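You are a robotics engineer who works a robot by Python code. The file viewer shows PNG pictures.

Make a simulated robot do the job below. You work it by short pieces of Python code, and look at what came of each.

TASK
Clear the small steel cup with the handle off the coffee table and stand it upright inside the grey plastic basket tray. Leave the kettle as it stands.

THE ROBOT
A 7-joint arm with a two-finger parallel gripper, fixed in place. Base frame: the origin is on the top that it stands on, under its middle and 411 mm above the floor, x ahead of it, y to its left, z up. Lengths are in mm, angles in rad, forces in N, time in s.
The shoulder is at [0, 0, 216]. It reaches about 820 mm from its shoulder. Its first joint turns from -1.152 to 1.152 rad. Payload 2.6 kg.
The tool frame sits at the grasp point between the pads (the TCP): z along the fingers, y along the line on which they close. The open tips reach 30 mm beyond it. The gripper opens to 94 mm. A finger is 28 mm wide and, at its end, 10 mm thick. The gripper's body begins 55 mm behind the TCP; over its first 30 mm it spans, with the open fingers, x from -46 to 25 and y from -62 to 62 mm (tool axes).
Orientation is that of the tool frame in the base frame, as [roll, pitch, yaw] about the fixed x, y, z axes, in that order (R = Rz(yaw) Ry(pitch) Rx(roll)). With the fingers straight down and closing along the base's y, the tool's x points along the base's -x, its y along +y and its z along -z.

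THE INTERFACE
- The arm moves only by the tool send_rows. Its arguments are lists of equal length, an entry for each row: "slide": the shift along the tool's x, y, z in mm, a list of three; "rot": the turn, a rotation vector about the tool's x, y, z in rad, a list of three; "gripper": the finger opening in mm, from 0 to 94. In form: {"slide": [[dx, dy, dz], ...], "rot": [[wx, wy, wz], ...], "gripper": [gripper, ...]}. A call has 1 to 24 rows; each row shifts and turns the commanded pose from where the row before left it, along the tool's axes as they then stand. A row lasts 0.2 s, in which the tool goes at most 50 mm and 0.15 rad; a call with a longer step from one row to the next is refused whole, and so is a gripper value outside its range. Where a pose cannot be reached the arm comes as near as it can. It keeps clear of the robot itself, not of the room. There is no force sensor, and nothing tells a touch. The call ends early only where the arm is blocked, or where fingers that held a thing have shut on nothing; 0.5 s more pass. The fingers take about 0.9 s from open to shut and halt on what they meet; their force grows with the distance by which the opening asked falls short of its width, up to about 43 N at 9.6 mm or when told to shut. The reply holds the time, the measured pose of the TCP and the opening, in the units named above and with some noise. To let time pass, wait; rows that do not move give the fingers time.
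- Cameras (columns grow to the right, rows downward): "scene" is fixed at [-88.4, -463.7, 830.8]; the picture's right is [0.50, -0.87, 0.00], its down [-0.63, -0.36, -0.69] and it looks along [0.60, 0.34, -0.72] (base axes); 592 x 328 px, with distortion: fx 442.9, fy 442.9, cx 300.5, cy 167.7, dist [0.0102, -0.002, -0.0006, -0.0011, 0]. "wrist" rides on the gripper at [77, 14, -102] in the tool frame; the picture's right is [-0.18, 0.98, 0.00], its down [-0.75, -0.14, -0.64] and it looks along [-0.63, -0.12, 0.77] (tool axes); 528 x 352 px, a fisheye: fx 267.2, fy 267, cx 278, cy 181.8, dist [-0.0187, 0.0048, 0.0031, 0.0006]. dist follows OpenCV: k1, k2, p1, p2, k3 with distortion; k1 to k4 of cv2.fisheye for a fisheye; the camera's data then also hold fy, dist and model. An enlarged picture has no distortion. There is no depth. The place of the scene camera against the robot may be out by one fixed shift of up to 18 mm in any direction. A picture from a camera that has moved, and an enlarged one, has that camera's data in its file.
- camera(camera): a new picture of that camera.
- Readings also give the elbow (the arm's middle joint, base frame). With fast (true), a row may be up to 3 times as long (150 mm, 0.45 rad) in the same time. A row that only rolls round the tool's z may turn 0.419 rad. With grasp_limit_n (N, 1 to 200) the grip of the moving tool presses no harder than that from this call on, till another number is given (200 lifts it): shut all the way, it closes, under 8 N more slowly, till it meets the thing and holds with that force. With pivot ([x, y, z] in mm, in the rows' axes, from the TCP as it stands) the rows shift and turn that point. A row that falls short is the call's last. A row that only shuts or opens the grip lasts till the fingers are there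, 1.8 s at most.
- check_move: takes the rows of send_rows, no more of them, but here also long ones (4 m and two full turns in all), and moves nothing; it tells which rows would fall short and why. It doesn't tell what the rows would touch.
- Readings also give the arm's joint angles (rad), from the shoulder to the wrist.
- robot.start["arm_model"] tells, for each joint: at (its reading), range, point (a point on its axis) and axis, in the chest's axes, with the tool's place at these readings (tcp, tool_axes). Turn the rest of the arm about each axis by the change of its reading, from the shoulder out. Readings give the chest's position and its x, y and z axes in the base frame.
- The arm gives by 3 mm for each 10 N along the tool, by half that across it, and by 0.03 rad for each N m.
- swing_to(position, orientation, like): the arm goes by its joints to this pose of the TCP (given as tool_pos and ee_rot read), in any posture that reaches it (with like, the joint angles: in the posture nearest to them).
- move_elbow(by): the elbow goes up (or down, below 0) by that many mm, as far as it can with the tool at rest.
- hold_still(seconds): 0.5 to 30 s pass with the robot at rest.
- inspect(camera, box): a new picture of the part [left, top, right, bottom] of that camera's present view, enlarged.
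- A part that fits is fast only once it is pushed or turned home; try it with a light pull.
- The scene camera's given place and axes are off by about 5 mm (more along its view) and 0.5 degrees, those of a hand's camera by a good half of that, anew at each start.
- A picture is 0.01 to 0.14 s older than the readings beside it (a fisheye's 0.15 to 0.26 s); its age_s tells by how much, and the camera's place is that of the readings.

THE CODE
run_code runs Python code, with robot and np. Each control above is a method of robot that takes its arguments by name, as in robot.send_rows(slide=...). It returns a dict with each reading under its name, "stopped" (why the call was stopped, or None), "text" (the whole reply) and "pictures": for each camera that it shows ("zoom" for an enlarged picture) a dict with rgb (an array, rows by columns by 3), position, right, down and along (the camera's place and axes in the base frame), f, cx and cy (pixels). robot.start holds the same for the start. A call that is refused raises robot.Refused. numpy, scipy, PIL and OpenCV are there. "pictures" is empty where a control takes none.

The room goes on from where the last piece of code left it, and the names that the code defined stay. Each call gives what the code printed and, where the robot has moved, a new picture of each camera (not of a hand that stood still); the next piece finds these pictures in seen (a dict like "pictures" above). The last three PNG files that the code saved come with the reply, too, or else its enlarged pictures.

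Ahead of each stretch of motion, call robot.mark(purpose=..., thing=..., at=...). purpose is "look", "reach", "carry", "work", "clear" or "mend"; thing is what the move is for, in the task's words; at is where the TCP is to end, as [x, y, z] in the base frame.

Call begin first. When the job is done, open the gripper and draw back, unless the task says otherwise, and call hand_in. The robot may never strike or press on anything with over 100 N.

Request:
begin()

```text
The code runs in /workdir/runs/start0.
clock: 0.0
tool_pos: [375.6, 135.2, 343.3]
ee_rot: [3.141, -0.001, -3.141]
gripper_width: 93.8
joint angles: [-0.349, 0.202, -0.003, 1.363, -0.618, 1.918, -0.274]
elbow: [84.2, 31.9, 513.5]
chest position: [0.0, -0.3, 216.1]
chest axes: [[1.0, 0.0, 0.0], [0.0, 1.0, 0.0], [0.0, 0.0, 1.0]]
at 0 s; pictures: scene, wrist
```

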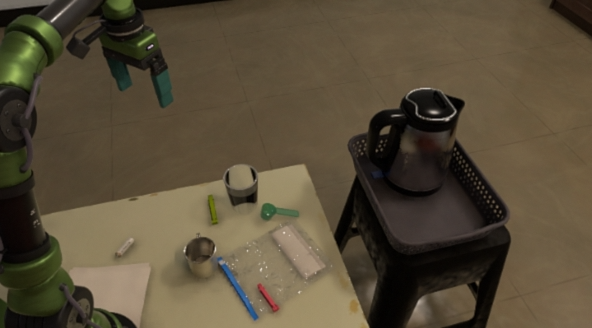

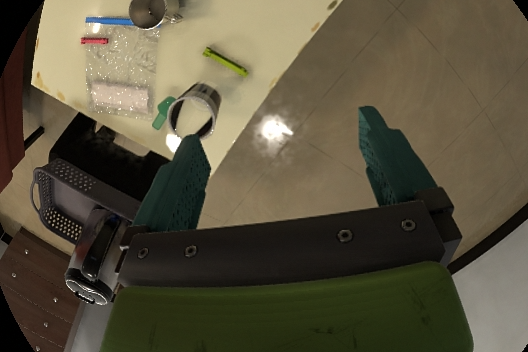

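```python
print(robot.start.keys())
print(robot.start['arm_model'])
for k,p in robot.start['pictures'].items():
    print(k,{a:b for a,b in p.items() if a!='rgb'})
z1=robot.inspect(camera='scene',box=[165,215,255,295])
z2=robot.inspect(camera='scene',box=[330,70,530,270])
z3=robot.inspect(camera='scene',box=[190,150,310,240])
for z in (z1,z2,z3):
    print({a:b for a,b in z['pictures']['zoom'].items() if a!='rgb'}, z['pictures']['zoom']['rgb'].shape)
```

```text
dict_keys(['stopped', 'text', 'clock', 'tool_pos', 'ee_rot', 'gripper_width', 'joint angles', 'elbow', 'chest position', 'chest axes', 'pictures', 'arm_model'])
{'at': [-0.34941, 0.20316, -0.00349, 1.36258, -0.61872, 1.91812, -0.27349], 'range': [[-1.11701, 1.11701], [-1.46608, 2.05949], [-2.56563, 2.56563], [0.03491, 2.56563], [-2.86234, 2.86234], [-2.86234, 2.86234], [-3.00197, 3.00197]], 'point': [[0.0, 0.0, -116.0], [0.0, 0.0, 0.0], [17.6, 6.4, 91.1], [84.4, 30.6, 298.0], [177.5, 64.2, 326.3], [375.8, 135.7, 327.4], [375.9, 135.7, 262.4]], 'axis': [[0.0, 0.0, -1.0], [-0.3423, 0.9396, 0.0], [0.1895, 0.069, 0.9794], [-0.3391, 0.9408, -0.0007], [0.9407, 0.3391, 0.0052], [0.2339, 0.8338, -0.5001], [0.0, 0.0, -1.0]], 'slides': [False, False, False, False, False, False, False], 'tcp': [375.9, 135.7, 127.4], 'tool_axes': [[-1.0, 0.0, 0.0], [0.0, 1.0, 0.0], [0.0, 0.0, -1.0]]}
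scene {'position': array([ -88.4, -463.7,  830.8]), 'right': array([ 0.4974, -0.8675,  0.    ]), 'down': array([-0.6273, -0.3597, -0.6907]), 'along': array([ 0.5992,  0.3435, -0.7231]), 'f': 442.9, 'cx': 300.5, 'cy': 167.7, 'fy': 442.9, 'dist': array([ 0.0102, -0.002 , -0.0006, -0.0011,  0.    ]), 'model': 'radial', 'age_s': 0.046}
wrist {'position': array([299.1, 149.8, 444.4]), 'right': array([1.838e-01, 9.829e-01, 4.000e-04]), 'down': array([ 0.7542, -0.1414,  0.6412]), 'along': array([ 0.6304, -0.1176, -0.7673]), 'f': 267.2, 'cx': 278.0, 'cy': 181.8, 'fy': 267.0, 'dist': array([-0.0187,  0.0048,  0.0031,  0.0006]), 'model': 'fisheye', 'age_s': 0.205}
{'position': array([ -88.4, -463.7,  830.8]), 'right': array([ 0.4974, -0.8675,  0.    ]), 'down': array([-0.6273, -0.3597, -0.6907]), 'along': array([ 0.5992,  0.3435, -0.7231]), 'f': 1817.7, 'cx': 666.5, 'cy': -194.0, 'age_s': 0.046} (328, 592, 3)
{'position': array([ -88.4, -463.7,  830.8]), 'right': array([ 0.4974, -0.8675,  0.    ]), 'down': array([-0.6273, -0.3597, -0.6907]), 'along': array([ 0.5992,  0.3435, -0.7231]), 'f': 727.0, 'cx': 95.5, 'cy': 160.1, 'age_s': 0.046} (328, 592, 3)
{'position': array([ -88.4, -463.7,  830.8]), 'right': array([ 0.4974, -0.8675,  0.    ]), 'down': array([-0.6273, -0.3597, -0.6907]), 'along': array([ 0.5992,  0.3435, -0.7231]), 'f': 1615.2, 'cx': 479.8, 'cy': 64.3, 'age_s': 0.046} (328, 592, 3)
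at 0 s; pictures: 002_zoom.png, 003_zoom.png, 004_zoom.png
```

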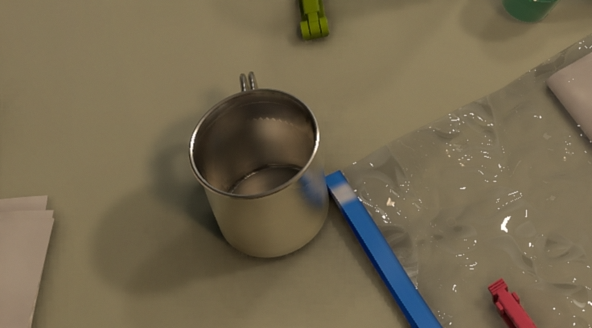

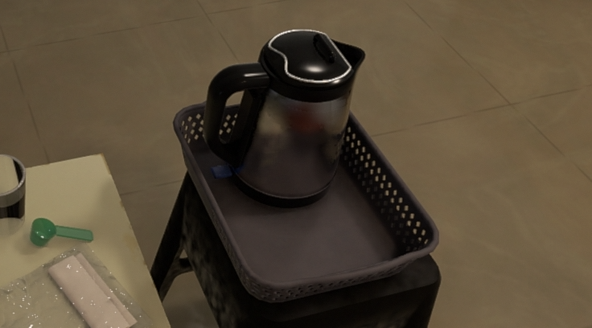

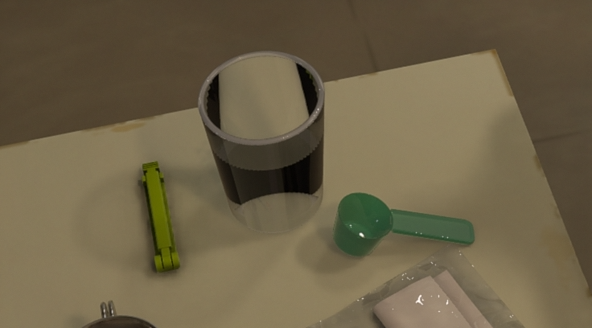

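```python
w1=robot.inspect(camera='wrist',box=[100,0,205,70])
w2=robot.inspect(camera='wrist',box=[10,130,210,320])
w3=robot.inspect(camera='wrist',box=[30,0,270,180])
for z in (w1,w2,w3):
    print({a:b for a,b in z['pictures']['zoom'].items() if a!='rgb'}, z['pictures']['zoom']['rgb'].shape)
```

```text
{'position': array([299.1, 149.8, 444.4]), 'right': array([1.838e-01, 9.829e-01, 4.000e-04]), 'down': array([ 0.7542, -0.1414,  0.6412]), 'along': array([ 0.6304, -0.1176, -0.7673]), 'f': 749.6, 'cx': 752.7, 'cy': 820.9, 'age_s': 0.205} (528, 528, 3)
{'position': array([299.1, 149.8, 444.4]), 'right': array([1.838e-01, 9.829e-01, 4.000e-04]), 'down': array([ 0.7542, -0.1414,  0.6412]), 'along': array([ 0.6304, -0.1176, -0.7673]), 'f': 214.4, 'cx': 459.7, 'cy': 67.9, 'age_s': 0.205} (528, 528, 3)
{'position': array([299.1, 149.8, 444.4]), 'right': array([1.838e-01, 9.829e-01, 4.000e-04]), 'down': array([ 0.7542, -0.1414,  0.6412]), 'along': array([ 0.6304, -0.1176, -0.7673]), 'f': 247.0, 'cx': 529.5, 'cy': 529.5, 'age_s': 0.205} (528, 528, 3)
at 0 s; pictures: 005_zoom.png, 006_zoom.png, 007_zoom.png
```

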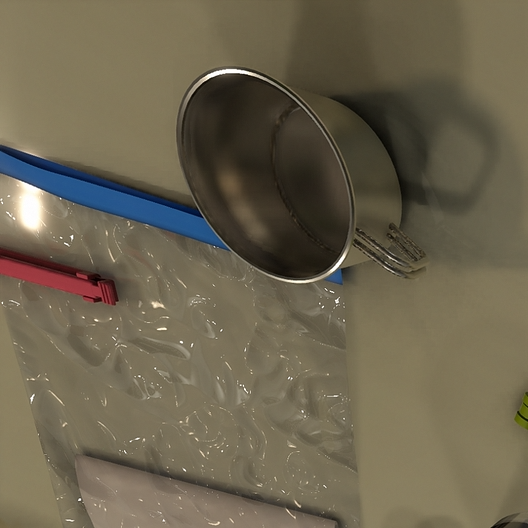

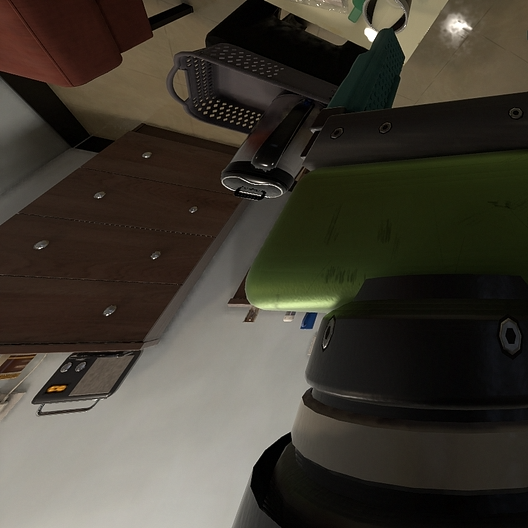

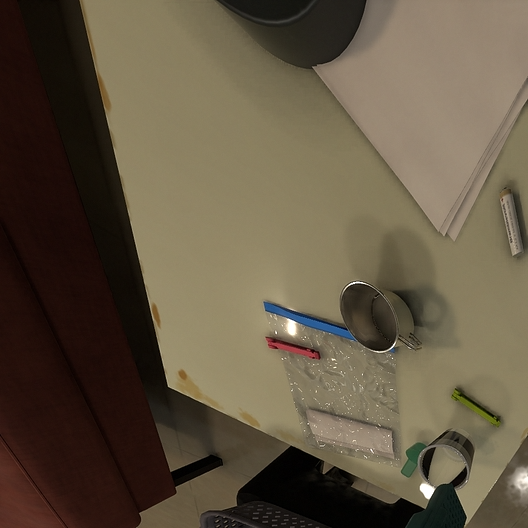

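```python
import cv2
from PIL import Image
from scipy.optimize import least_squares
from scipy.spatial.transform import Rotation as Rot
def Z(z): return z['pictures']['zoom']
def ray(p,u,v):
    if 'model' in p and p.get('model') in ('fisheye','radial'):
        K=np.array([[p['f'],0,p['cx']],[0,p['fy'],p['cy']],[0,0,1.]])
        pt=np.array([[[u,v]]],float)
        if p['model']=='fisheye': q=cv2.fisheye.undistortPoints(pt,K,np.array(p['dist'],float))[0,0]
        else: q=cv2.undistortPoints(pt,K,np.array(p['dist'],float))[0,0]
    else: q=((u-p['cx'])/p['f'],(v-p['cy'])/p['f'])
    d=q[0]*np.array(p['right'])+q[1]*np.array(p['down'])+np.array(p['along'])
    return np.array(p['position'],float),d/np.linalg.norm(d)
def onz(p,u,v,z):
    o,d=ray(p,u,v); return o+d*(z-o[2])/d[2]
def tri(*rs):
    A=np.zeros((3,3));b=np.zeros(3)
    for o,d in rs:
        M=np.eye(3)-np.outer(d,d);A+=M;b+=M@o
    x=np.linalg.solve(A,b)
    return x,[round(float(np.linalg.norm(np.cross(x-o,d))),1) for o,d in rs]
def proj(p,X):
    X=np.atleast_2d(X).astype(float)-np.array(p['position'])
    c=np.stack([X@p['right'],X@p['down'],X@p['along']],1)
    if p.get('model') in ('fisheye','radial'):
        K=np.array([[p['f'],0,p['cx']],[0,p['fy'],p['cy']],[0,0,1.]])
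        if p['model']=='fisheye': return cv2.fisheye.projectPoints(c[None],np.zeros(3),np.zeros(3),K,np.array(p['dist'],float))[0][0]
        return cv2.projectPoints(c,np.zeros(3),np.zeros(3),K,np.array(p['dist'],float))[0][:,0]
    return np.stack([p['cx']+p['f']*c[:,0]/c[:,2],p['cy']+p['f']*c[:,1]/c[:,2]],1)
def save(p,name,s=2,grid=True):
    im=cv2.resize(p['rgb'] if isinstance(p,dict) else p,None,fx=s,fy=s,interpolation=cv2.INTER_CUBIC)
    im=(255*(im/255.)**0.75).astype(np.uint8)
    Image.fromarray(im).save(name)
np.set_printoptions(precision=1,suppress=True)
S=robot.start['pictures']['scene'];W=robot.start['pictures']['wrist']
print('rim',tri(ray(Z(z1),255,143),ray(Z(w1),266,175)))
print('corner',onz(Z(z3),495,49,0),onz(W,208,177,0))
print('paper corner',onz(S,151,265,0),onz(Z(w3),453,240,0))
print('blue end',onz(S,256,319,0),onz(Z(w3),265,307,0))
print('green hinge',onz(Z(z3),167,267,5),onz(Z(w3),455,394,5))
print('green other',onz(Z(z3),150,165,5),onz(Z(w3),500,423,5))
save(Z(z1),'a.png');save(Z(w1),'b.png')
z4=robot.inspect(camera='scene',box=[335,120,525,265])
save(Z(z4),'c.png')
```

```text
rim (array([253.8, -34.5,  55.2]), [5.1, 5.1])
corner [618.6 -70.9   0. ] [622.6 -66.3   0. ]
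paper corner [191.   65.1   0. ] [208.3  74.8   0. ]
blue end [ 202.1 -197.1    0. ] [ 217.9 -194.7    0. ]
green hinge [344.1  11.9   5. ] [362.4  17.7   5. ]
green other [405.8  73.3   5. ] [418.3  76.5   5. ]
at 0 s; pictures: a.png, b.png, c.png
```

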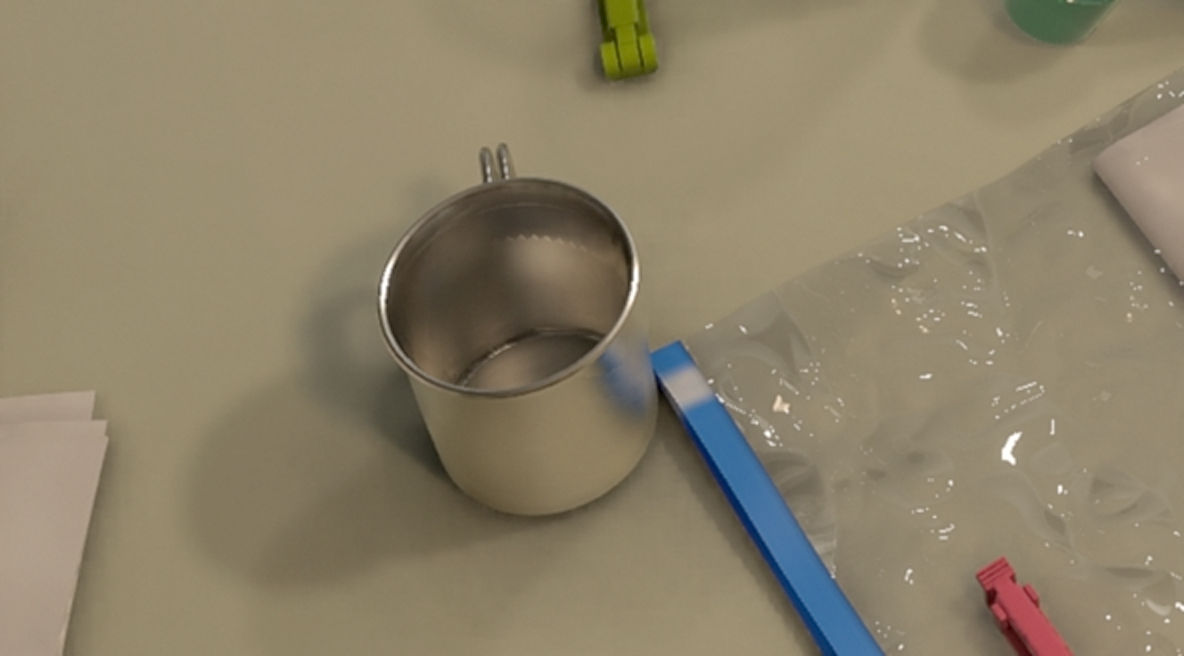

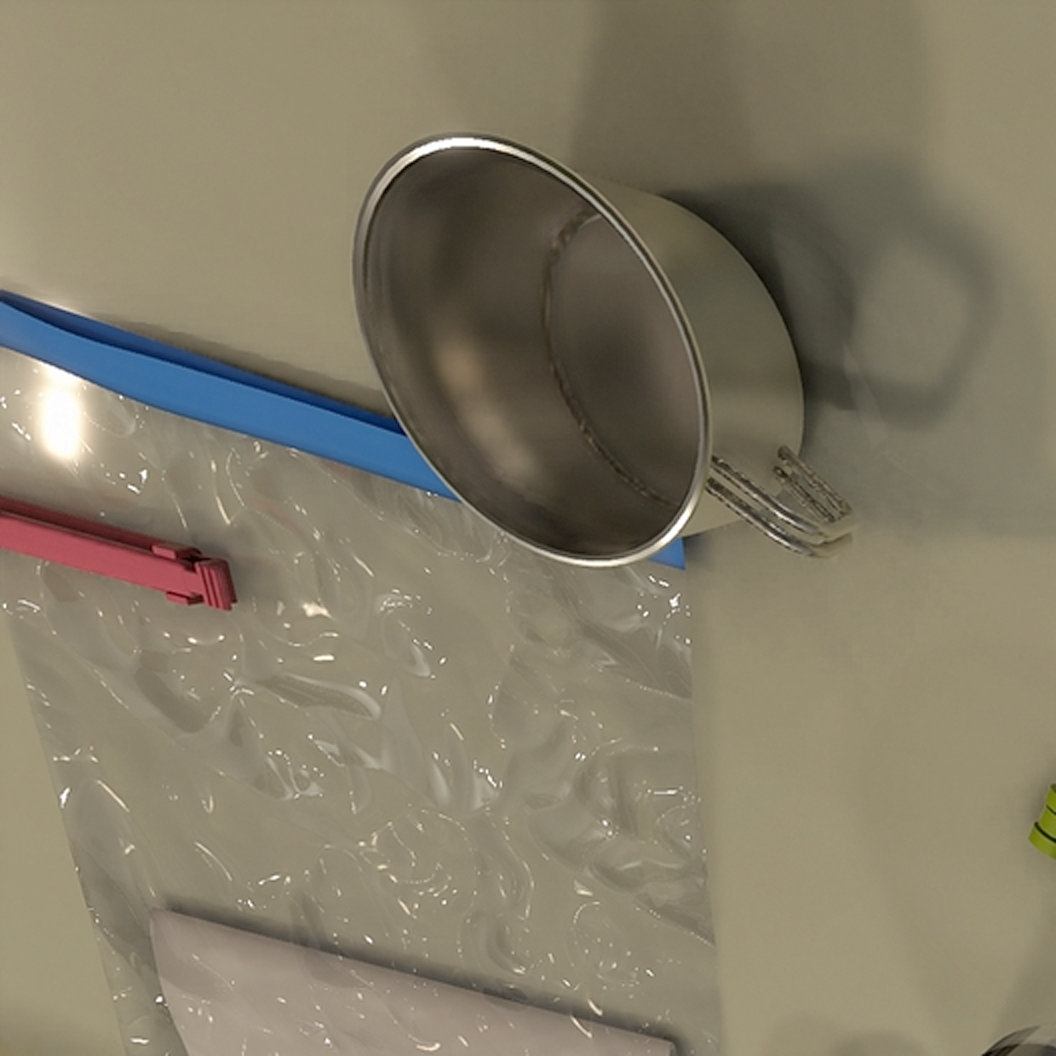

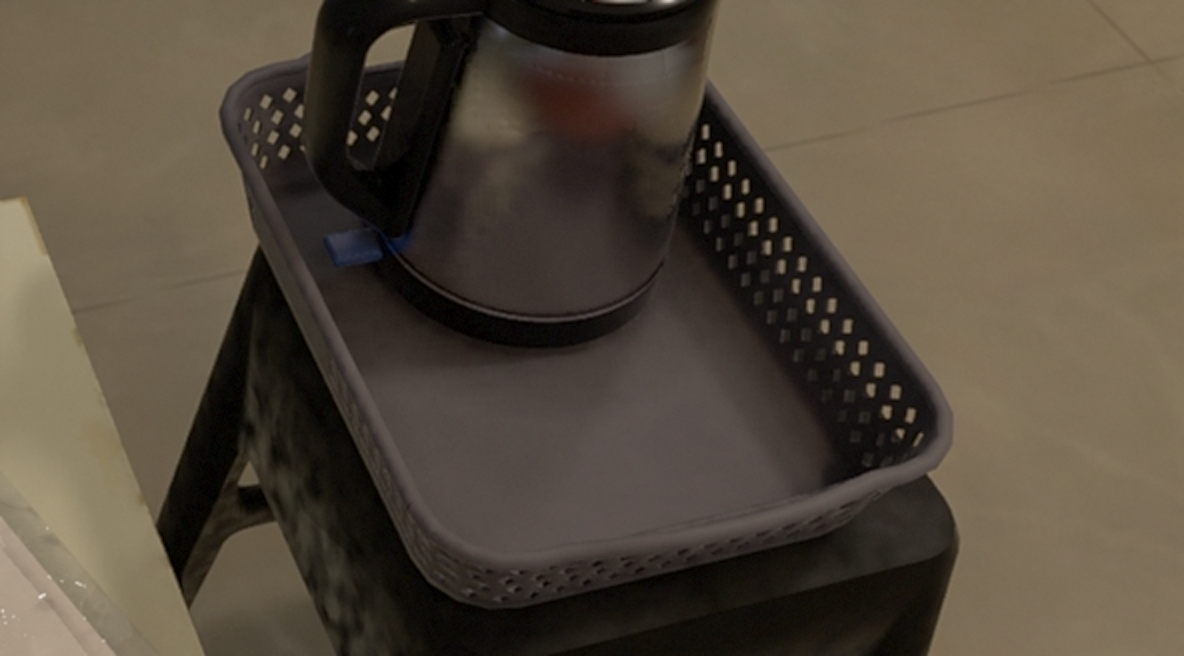

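```python
z5=robot.inspect(camera='scene',box=[95,40,195,115])
z6=robot.inspect(camera='scene',box=[200,215,365,328])
w4=robot.inspect(camera='wrist',box=[25,145,125,250])
save(Z(z5),'a.png');save(Z(z6),'b.png');save(Z(w4),'c.png')
```

```text
at 0 s; pictures: a.png, b.png, c.png
```

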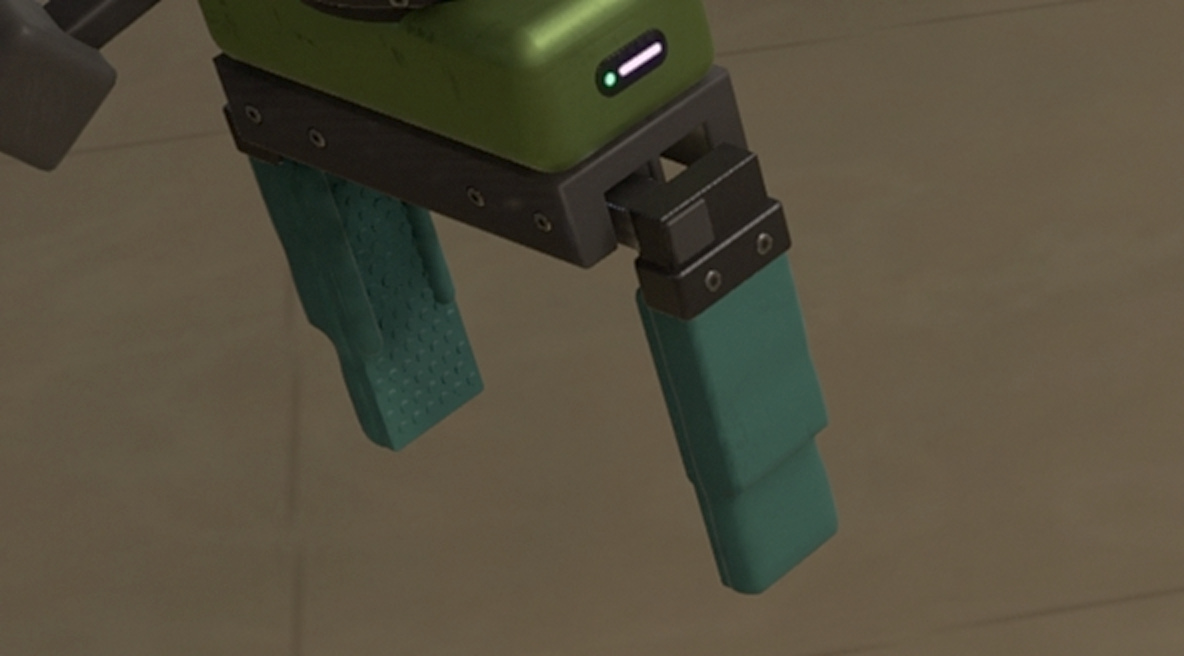

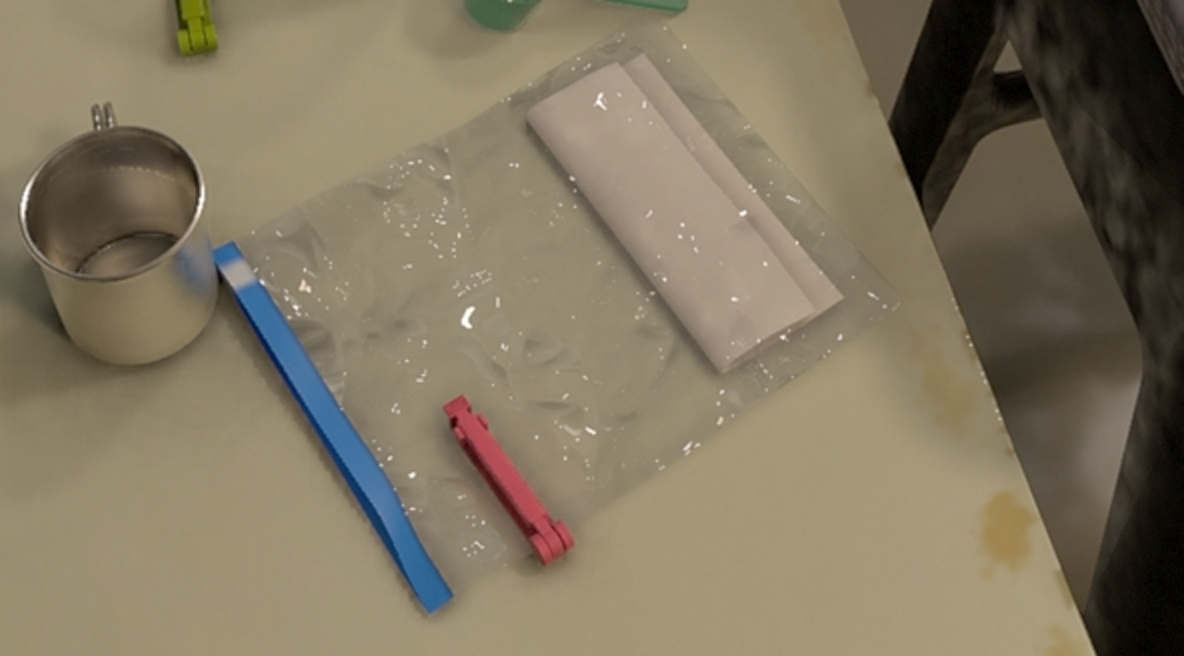

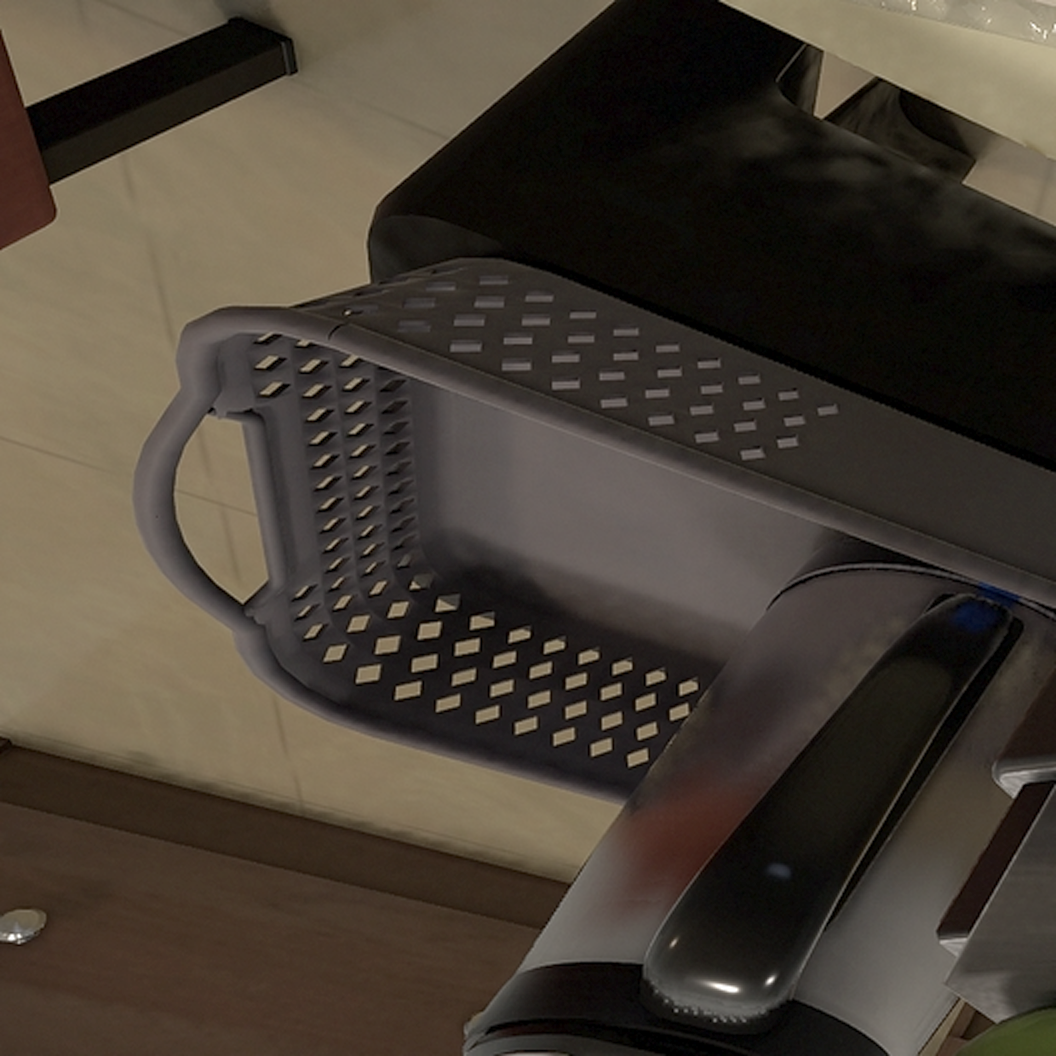

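```python
w5=robot.inspect(camera='wrist',box=[140,35,270,185])
w6=robot.inspect(camera='wrist',box=[70,5,170,125])
save(Z(w5),'a.png');save(Z(w6),'b.png');save(Z(z3),'c.png')
```

```text
at 0 s; pictures: a.png, b.png, c.png
```

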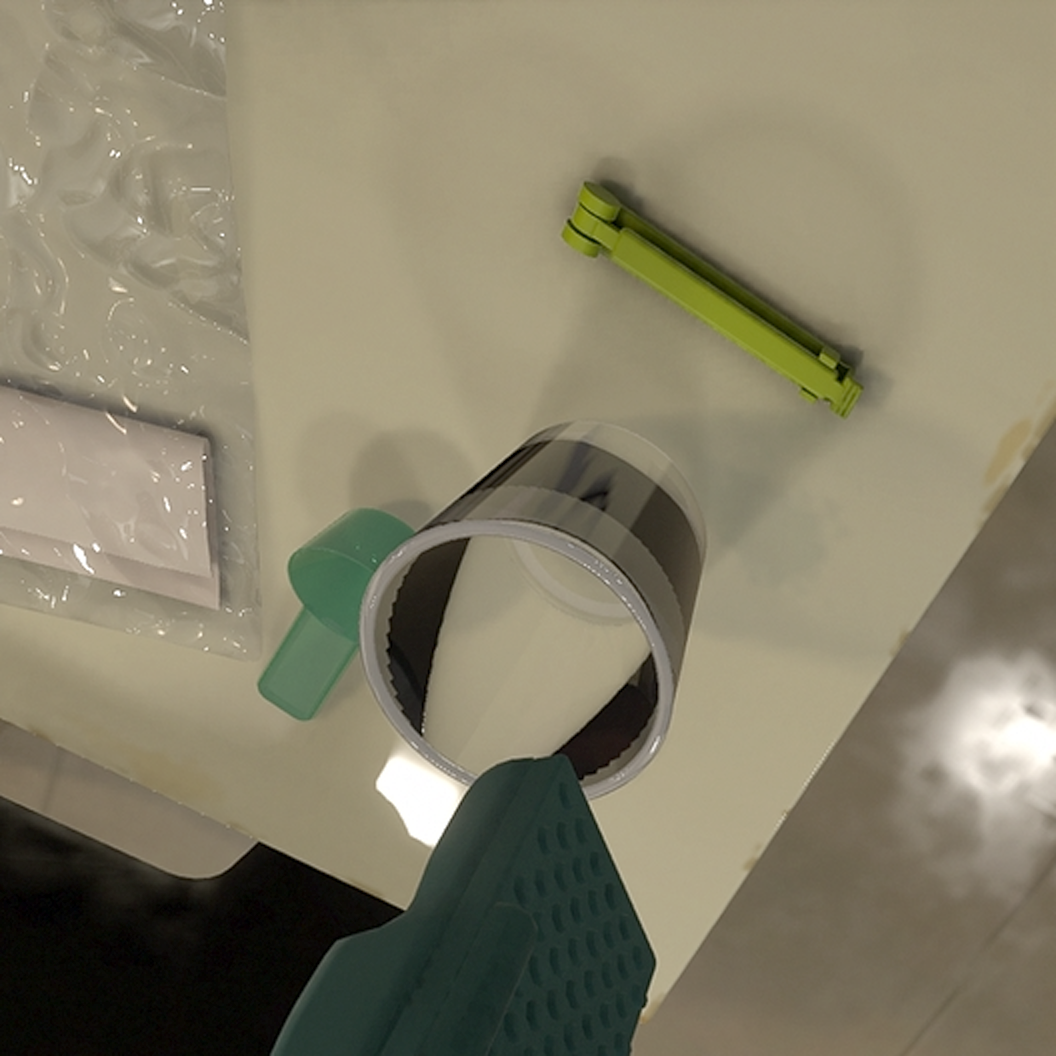

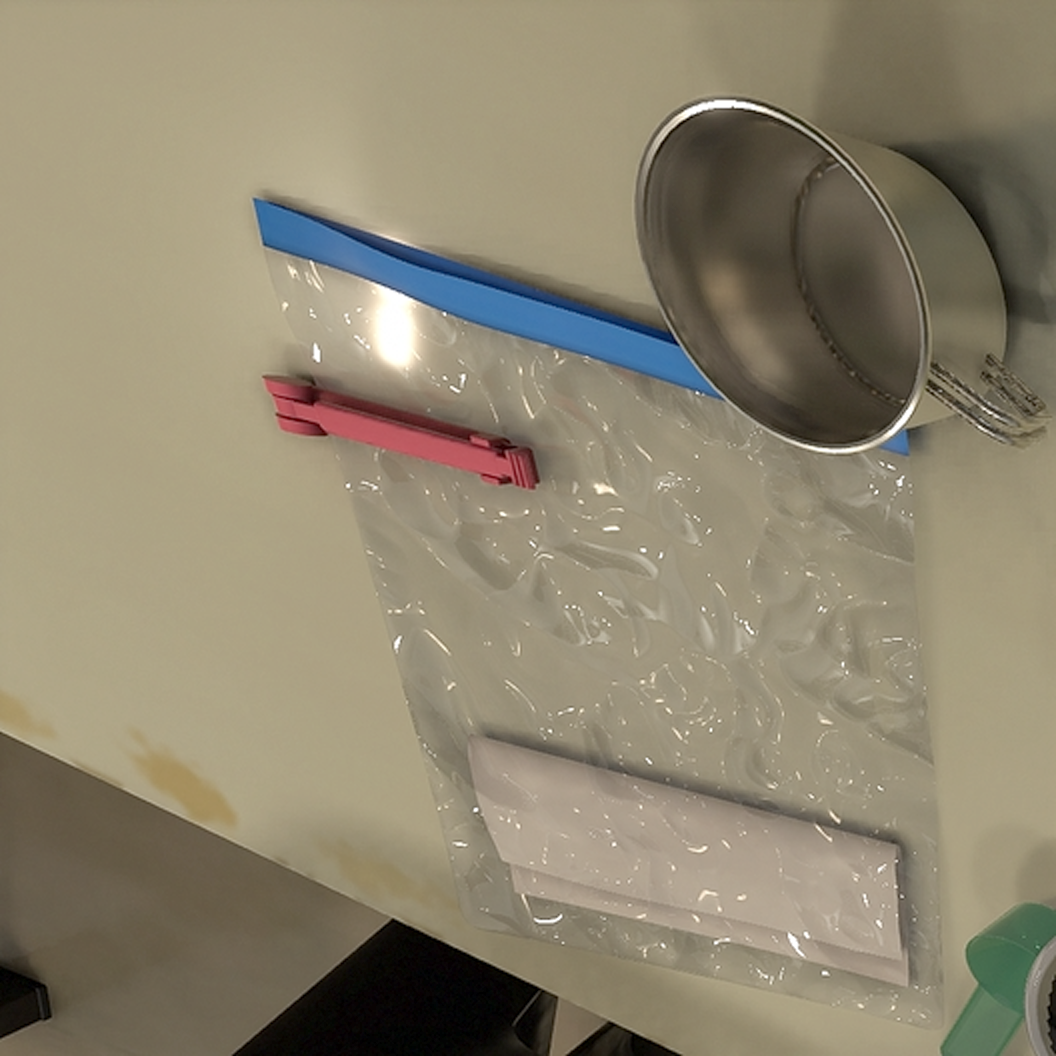

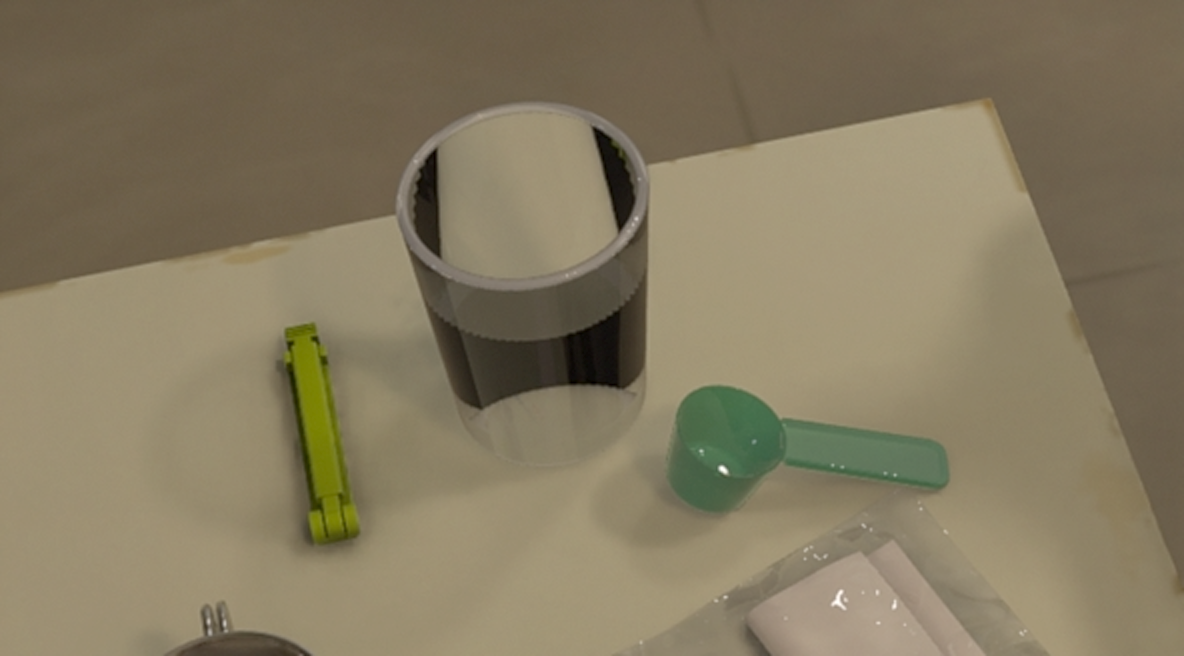

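```python
h=lambda U,V:((U+.5)/2-.5,(V+.5)/2-.5)
def adj(p,t,r):
    q=dict(p);R=Rot.from_rotvec(r).as_matrix()
    q['position']=np.array(p['position'])+t
    for k in('right','down','along'):q[k]=R@np.array(p[k])
    return q
C=[(z6,(430,613),w6,(254,198),2,2),(z6,(453,596),w6,(263,245),2,2),(z6,(234,241),w6,(909,456),2,2),
(z6,(1007,528),w6,(188,785),0,.3),(z6,(644,54),w6,(908,986),3,3),(z6,(843,297),w6,(515,893),3,3),
(z3,(300,325),w5,(854,402),9,4),(z3,(250,255),w5,(1008,450),0,.3),(z3,(735,152),w5,(902,640),0,.5),(z3,(523,195),w5,(518,660),90,60)]
F=[((396,450),[361.6,182.1,313.3]),((484,388),[389.6,182.1,313.3]),((722,583),[361.6,88.3,313.3])]
def res(x):
    ts,rs,tw,rw=x[:3],x[3:6],x[6:9],x[9:12];P=x[12:].reshape(-1,3)
    r=[ts/11,rs/.007,tw/2.5,rw/.005]
    for (a,ua,b,ub,z,sz),X in zip(C,P):
        pa=adj(Z(a),ts,rs);pb=adj(Z(b),tw,rw)
        r+=[(proj(pa,X)[0]-h(*ua))/1.5,(proj(pb,X)[0]-h(*ub))/1.5,[(X[2]-z)/sz]]
    for u,X in F: r.append((proj(adj(Z(z5),ts,rs),np.array(X))[0]-h(*u))/4)
    return np.concatenate(r)
x0=np.r_[np.zeros(12),np.concatenate([onz(Z(b),*h(*ub),z) for a,ua,b,ub,z,sz in C])]
sol=least_squares(res,x0);x=sol.x
ts,rs,tw,rw=x[:3],x[3:6],x[6:9],x[9:12]
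print(ts,rs*57.3,tw,rw*57.3,sol.cost);print(x[12:].reshape(-1,3));print(sol.fun)
SA=lambda p:adj(p,ts,rs);WA=lambda p:adj(p,tw,rw)
rimS=[(378,300),(395,250),(440,203),(525,176),(590,192),(625,225),(640,275),(625,325),(575,375),(500,398),(430,386),(392,350)]
rimW=[(353,265),(375,180),(455,133),(540,155),(620,212),(690,320),(712,430),(690,520),(605,567),(520,543),(440,475),(375,370)]
def fitc(obs,x0):
    def r(x):
        return np.concatenate([[np.linalg.norm(onz(p,*h(*u),x[2])[:2]-x[:2])-x[3] for u in us] for p,us in obs])
    s=least_squares(r,x0);return s.x,s.fun
print(fitc([(SA(Z(z1)),rimS),(WA(Z(w1)),rimW)],[255,-35,60,35]))
print('handle',tri(ray(SA(Z(z1)),*h(495,148)),ray(WA(Z(w1)),*h(828,545))))
```

```text
[ 52.6   1.9 -45.1] [2.2 0.2 1.3] [-8.2  0.3  0.6] [ 1.4 -3.4 -1.1] 1533.5009007079077
[[ 227.2 -169.4    2.4]
 [ 235.3 -173.6    4. ]
 [ 308.2  -33.     7.5]
 [ 343.8 -318.4    0.4]
 [ 449.5 -118.3   14.2]
 [ 392.5 -232.3   12.4]
 [ 427.9   87.5   22.2]
 [ 456.5  129.4    0.5]
 [ 548.1   48.7   -3.8]
 [ 443.1    1.8  109.6]]
[  4.8   0.2  -4.1   5.5   0.5   3.3  -3.3   0.1   0.2   4.9 -11.8  -3.8
  -1.3   1.   -0.2   1.1   0.2  -0.7   1.    0.1   0.7   1.    3.6  -0.5
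   1.6  -2.5   2.7   0.2   5.    3.3   0.9   1.4   3.5  -2.2   1.3  -4.4
   3.7   1.6  -0.4   0.9  -1.9   3.1   7.   -5.4   1.5  -7.2   3.3  13.
  -1.8   6.4  -9.8   1.5 -29.5   6.2 -16.8  30.3  -7.6   2.6  -3.5   0.
  -3.6   0.3  -0.7   0.9   0.6   0.1  -0.7   0.6]
(array([272. , -18.4,  67.3,  31. ]), array([ 0.7,  0.7,  0.9,  0.2, -1.1, -1.6, -0.7,  0.1,  0.9,  0.7,  0.7,
        0.2, -0.5, -0.8, -0.9, -1. , -0.3, -0.2, -0.5,  0.1,  1.1,  1.1,
        0.5, -0. ]))
handle (array([307.6,  17.5,  56.8]), [2.2, 2.2])
at 0 s; pictures: none, as the robot has not moved
```

```python
C=[c for c in C if c[1] not in((735,152),(523,195))]
x0=np.r_[np.zeros(12),np.concatenate([onz(Z(b),*h(*ub),z) for a,ua,b,ub,z,sz in C])]
sol=least_squares(res,x0,loss='soft_l1',x_scale='jac');x=sol.x
ts,rs,tw,rw=x[:3],x[3:6],x[6:9],x[9:12]
np.set_printoptions(precision=2,suppress=True)
print(ts,rs*57.3,tw,rw*57.3,sol.cost);print(x[12:].reshape(-1,3));print(sol.fun)
print(fitc([(SA(Z(z1)),rimS),(WA(Z(w1)),rimW)],[255,-35,60,35]))
print('handle',tri(ray(SA(Z(z1)),*h(495,148)),ray(WA(Z(w1)),*h(828,545))))
```

```text
[12.13  2.79 -1.41] [ 0.02 -0.14 -0.2 ] [-0.07  1.15  2.43] [-0.29 -0.03  0.04] 4.247517717891314
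[[ 212.53 -194.94    1.72]
 [ 221.07 -199.21    3.03]
 [ 295.88  -52.03    3.45]
 [ 336.08 -349.09   -0.05]
 [ 446.67 -140.25    2.3 ]
 [ 387.66 -260.05    3.43]
 [ 420.73   73.72    9.08]
 [ 443.95  113.51    0.01]]
[ 1.1   0.25 -0.13  0.05 -0.35 -0.5  -0.03  0.46  0.97 -1.   -0.12  0.14
 -0.01 -0.07 -0.04 -0.   -0.14  0.48 -0.04  0.24 -0.34  0.51  0.15  0.37
  0.23  0.01  0.72 -0.87  0.07 -0.57  1.16 -0.17 -0.17  0.06 -0.09  0.19
 -0.23  0.2  -0.15  0.07 -0.26  0.14 -0.34  0.3  -0.06  0.36  0.02  0.64
 -0.24  0.22 -0.52  0.03 -0.12  0.    0.32 -0.39 -0.44 -0.14]
(array([260.93, -35.33,  63.91,  32.16]), array([ 0.12, -0.09,  0.31,  0.39, -0.3 , -0.69, -0.28, -0.01,  0.32,
        0.15,  0.35, -0.13,  0.25, -0.02, -0.38, -0.76,  0.01,  0.28,
       -0.07,  0.12,  0.2 ,  0.14, -0.1 ,  0.22]))
handle (array([297.87,   1.84,  50.77]), [0.0, 0.0])
at 0 s; pictures: none, as the robot has not moved
```

```python
ps,pw=SA(Z(z4)),WA(Z(w4))
ks=[(392,252),(420,280),(470,306),(540,320),(600,312),(640,291),(662,265)]
kw=[(775,597),(800,579),(850,566),(900,566),(950,577),(1000,597)]
print('kettle ring',fitc([(ps,ks),(pw,kw)],[650,-350,80,75]))
def fitl(obs,z0):
    def r(x):
        n=np.array([np.cos(x[0]),np.sin(x[0])])
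        return np.concatenate([[onz(p,*h(*u),x[2])[:2]@n-x[1] for u in us] for p,us in obs])
    s=least_squares(r,[-0.8,600,z0]);return s.x,s.fun,[onz(p,*h(*u),s.x[2]) for p,us in obs for u in (us[0],us[-1])]
print(fitl([(ps,[(243,160),(300,265),(350,365),(400,470),(420,510)]),(pw,[(345,340),(500,395),(700,468),(900,540),(1040,595)])],120))
print(fitl([(ps,[(715,100),(800,220),(900,350),(930,395)]),(pw,[(350,715),(450,745),(600,785)])],120))
z7=robot.inspect(camera='scene',box=[375,175,520,262])
w7=robot.inspect(camera='wrist',box=[55,215,130,315])
save(Z(z7),'a.png');save(Z(w7),'b.png');save(Z(z2),'c.png')
```

```text
kettle ring (array([ 669.81, -337.92,   94.76,   73.94]), array([ 0.58,  0.72, -0.06, -0.06, -0.11,  0.08,  0.56, -1.08, -0.74,
        0.39,  1.39,  0.35, -2.01]))
(array([ -0.79, 573.45, 130.75]), array([-1.27,  0.86,  0.84, -0.22, -0.21,  0.31, -0.43, -0.39, -0.9 ,
        1.39]), [array([ 598.55, -213.05,  130.75]), array([ 443.64, -367.53,  130.75]), array([ 446.57, -365.37,  130.75]), array([ 591.84, -223.41,  130.75])])
(array([ -0.8 , 819.09, 128.36]), array([ 0.68, -1.01,  0.87, -0.53, -0.21,  1.22, -1.01]), [array([ 760.75, -404.15,  128.36]), array([ 616.83, -542.06,  128.36]), array([ 609.75, -549.37,  128.36]), array([ 671.04, -488.81,  128.36])])
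at 0 s; pictures: a.png, b.png, c.png
```

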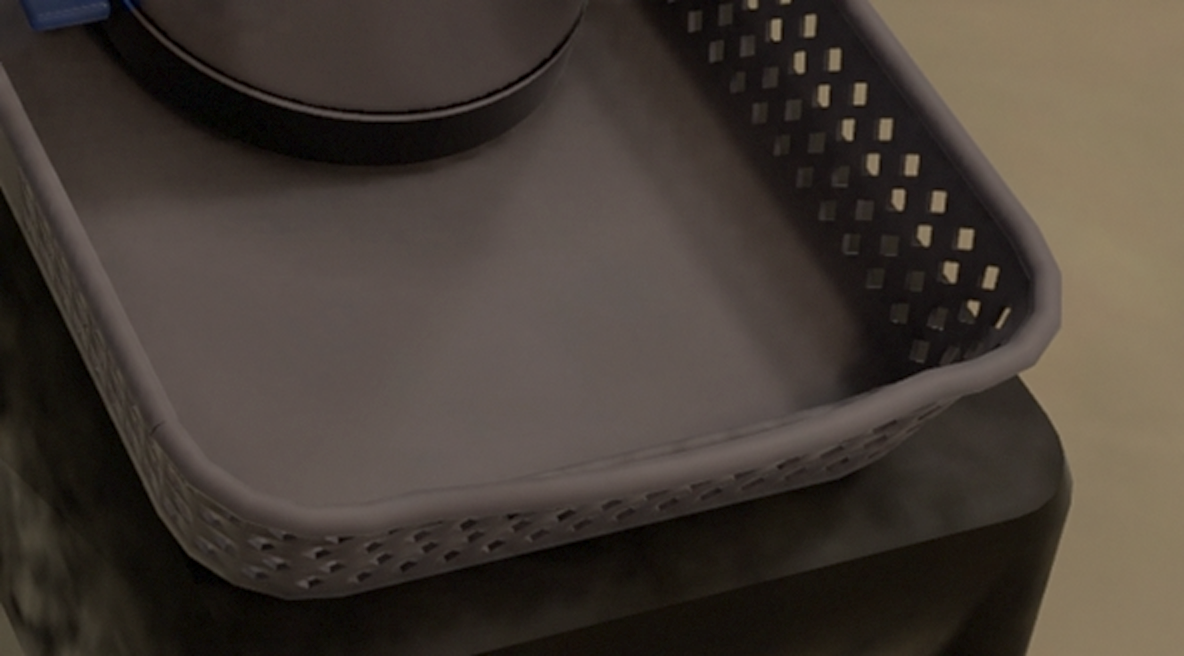

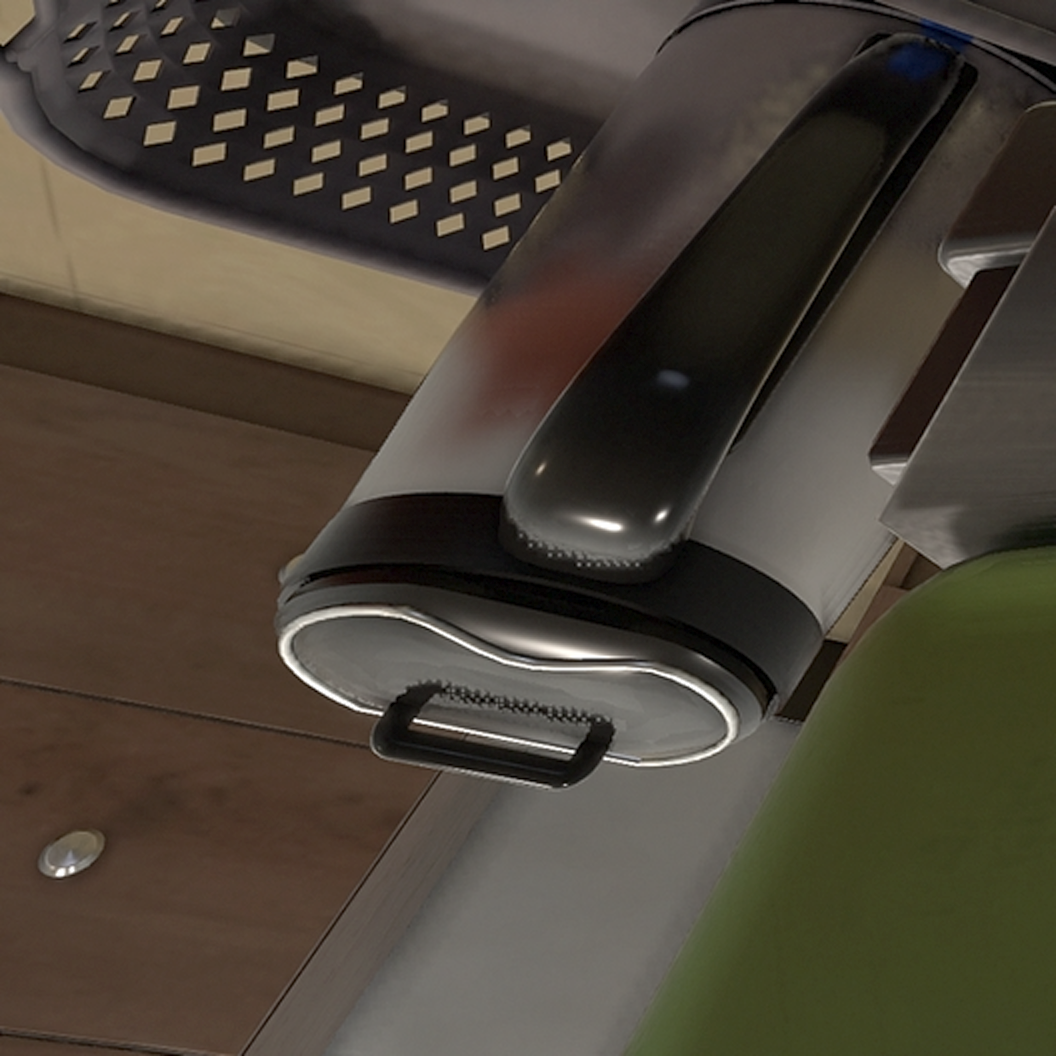

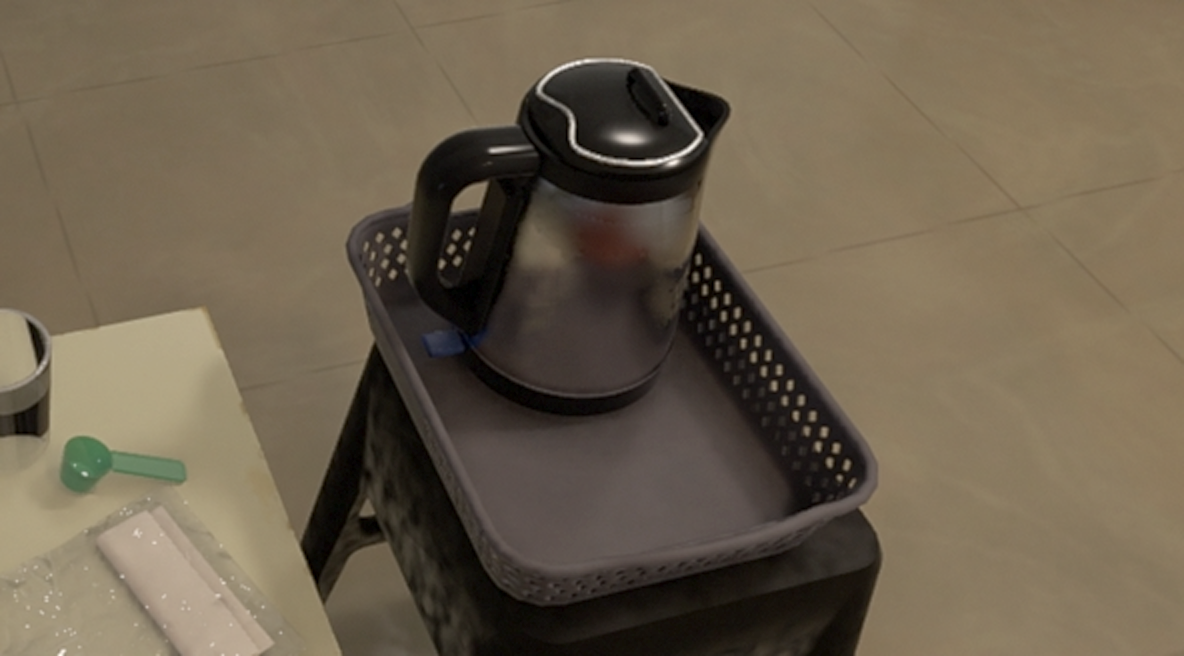

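```python
p7=SA(Z(z7))
print('seam',tri(ray(p7,*h(158,428)),ray(pw,*h(335,331))))
print('lid notch',tri(ray(SA(Z(z2)),*h(571,118)),ray(WA(Z(w7)),*h(520,664))))
print('lid handle',tri(ray(SA(Z(z2)),*h(652,90)),ray(WA(Z(w7)),*h(470,768))))
print('basket bottom edge',fitl([(ps,[(262,248),(330,390),(405,548)]),(pw,[(540,265),(700,328),(900,408),(1045,466)])],70))
# kettle base bottom
for z in (70,74,78,82):
    print(z,[round(np.linalg.norm(onz(p7,*h(*u),z)[:2]-[669.8,-337.9]),1) for u in [(200,122),(300,158),(380,165),(480,143),(540,103)]])
print('end rim',[onz(p7,*h(*u),130) for u in [(230,495),(320,520),(390,515),(950,382),(1020,350),(1045,300)]])
print('end rim w',[onz(pw,*h(*u),130) for u in [(230,320),(197,360),(205,395),(250,635),(285,685)]])
print('stool corner',tri(ray(p7,*h(1060,480)),ray(pw,*h(372,240))))
def rect(p,z,x0=380,x1=850,y0=-640,y1=-150,s=2):
    xs=np.arange(x1,x0,-1/s);ys=np.arange(y1,y0,-1/s)
    X,Y=np.meshgrid(xs,ys,indexing='ij')
    uv=proj(p,np.stack([X.ravel(),Y.ravel(),np.full(X.size,z)],1)).reshape(*X.shape,2).astype(np.float32)
    return cv2.remap(p['rgb'],uv[...,0],uv[...,1],cv2.INTER_LINEAR)
save(np.hstack([rect(ps,76,s=1.3),rect(pw,76,s=1.3)]),'a.png',1)
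save(np.hstack([rect(ps,130,s=1.3),rect(pw,130,s=1.3)]),'b.png',1)
```

```text
seam (array([ 442.74, -363.54,  131.8 ]), [0.1, 0.1])
lid notch (array([ 650.2 , -314.8 ,  276.33]), [1.1, 1.1])
lid handle (array([ 684.51, -351.81,  287.57]), [0.1, 0.1])
basket bottom edge (array([ -0.79, 585.69,  67.04]), array([ 0.29,  0.1 , -0.39,  0.5 , -0.08, -0.17, -0.24]), [array([ 605.78, -226.56,   67.04]), array([ 467.94, -360.86,   67.04]), array([ 460.77, -369.14,   67.04]), array([ 581.01, -250.11,   67.04])])
70 [np.float64(71.2), np.float64(70.6), np.float64(70.9), np.float64(71.8), np.float64(73.6)]
74 [np.float64(74.6), np.float64(74.2), np.float64(74.2), np.float64(74.0), np.float64(74.6)]
78 [np.float64(78.0), np.float64(77.8), np.float64(77.5), np.float64(76.3), np.float64(75.8)]
82 [np.float64(81.4), np.float64(81.4), np.float64(80.8), np.float64(78.8), np.float64(77.1)]
end rim [array([ 433.97, -386.6 ,  130.  ]), array([ 438.02, -408.78,  130.  ]), array([ 448.09, -423.44,  130.  ]), array([ 558.92, -535.48,  130.  ]), array([ 578.39, -548.95,  130.  ]), array([ 598.45, -551.11,  130.  ])]
end rim w [array([ 434.05, -394.28,  130.  ]), array([ 445.12, -420.24,  130.  ]), array([ 457.43, -432.3 ,  130.  ]), array([ 559.12, -536.31,  130.  ]), array([ 587.07, -552.93,  130.  ])]
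stool corner (array([ 522.66, -552.28,   41.24]), [75.8, 75.8])
at 0 s; pictures: a.png, b.png
```

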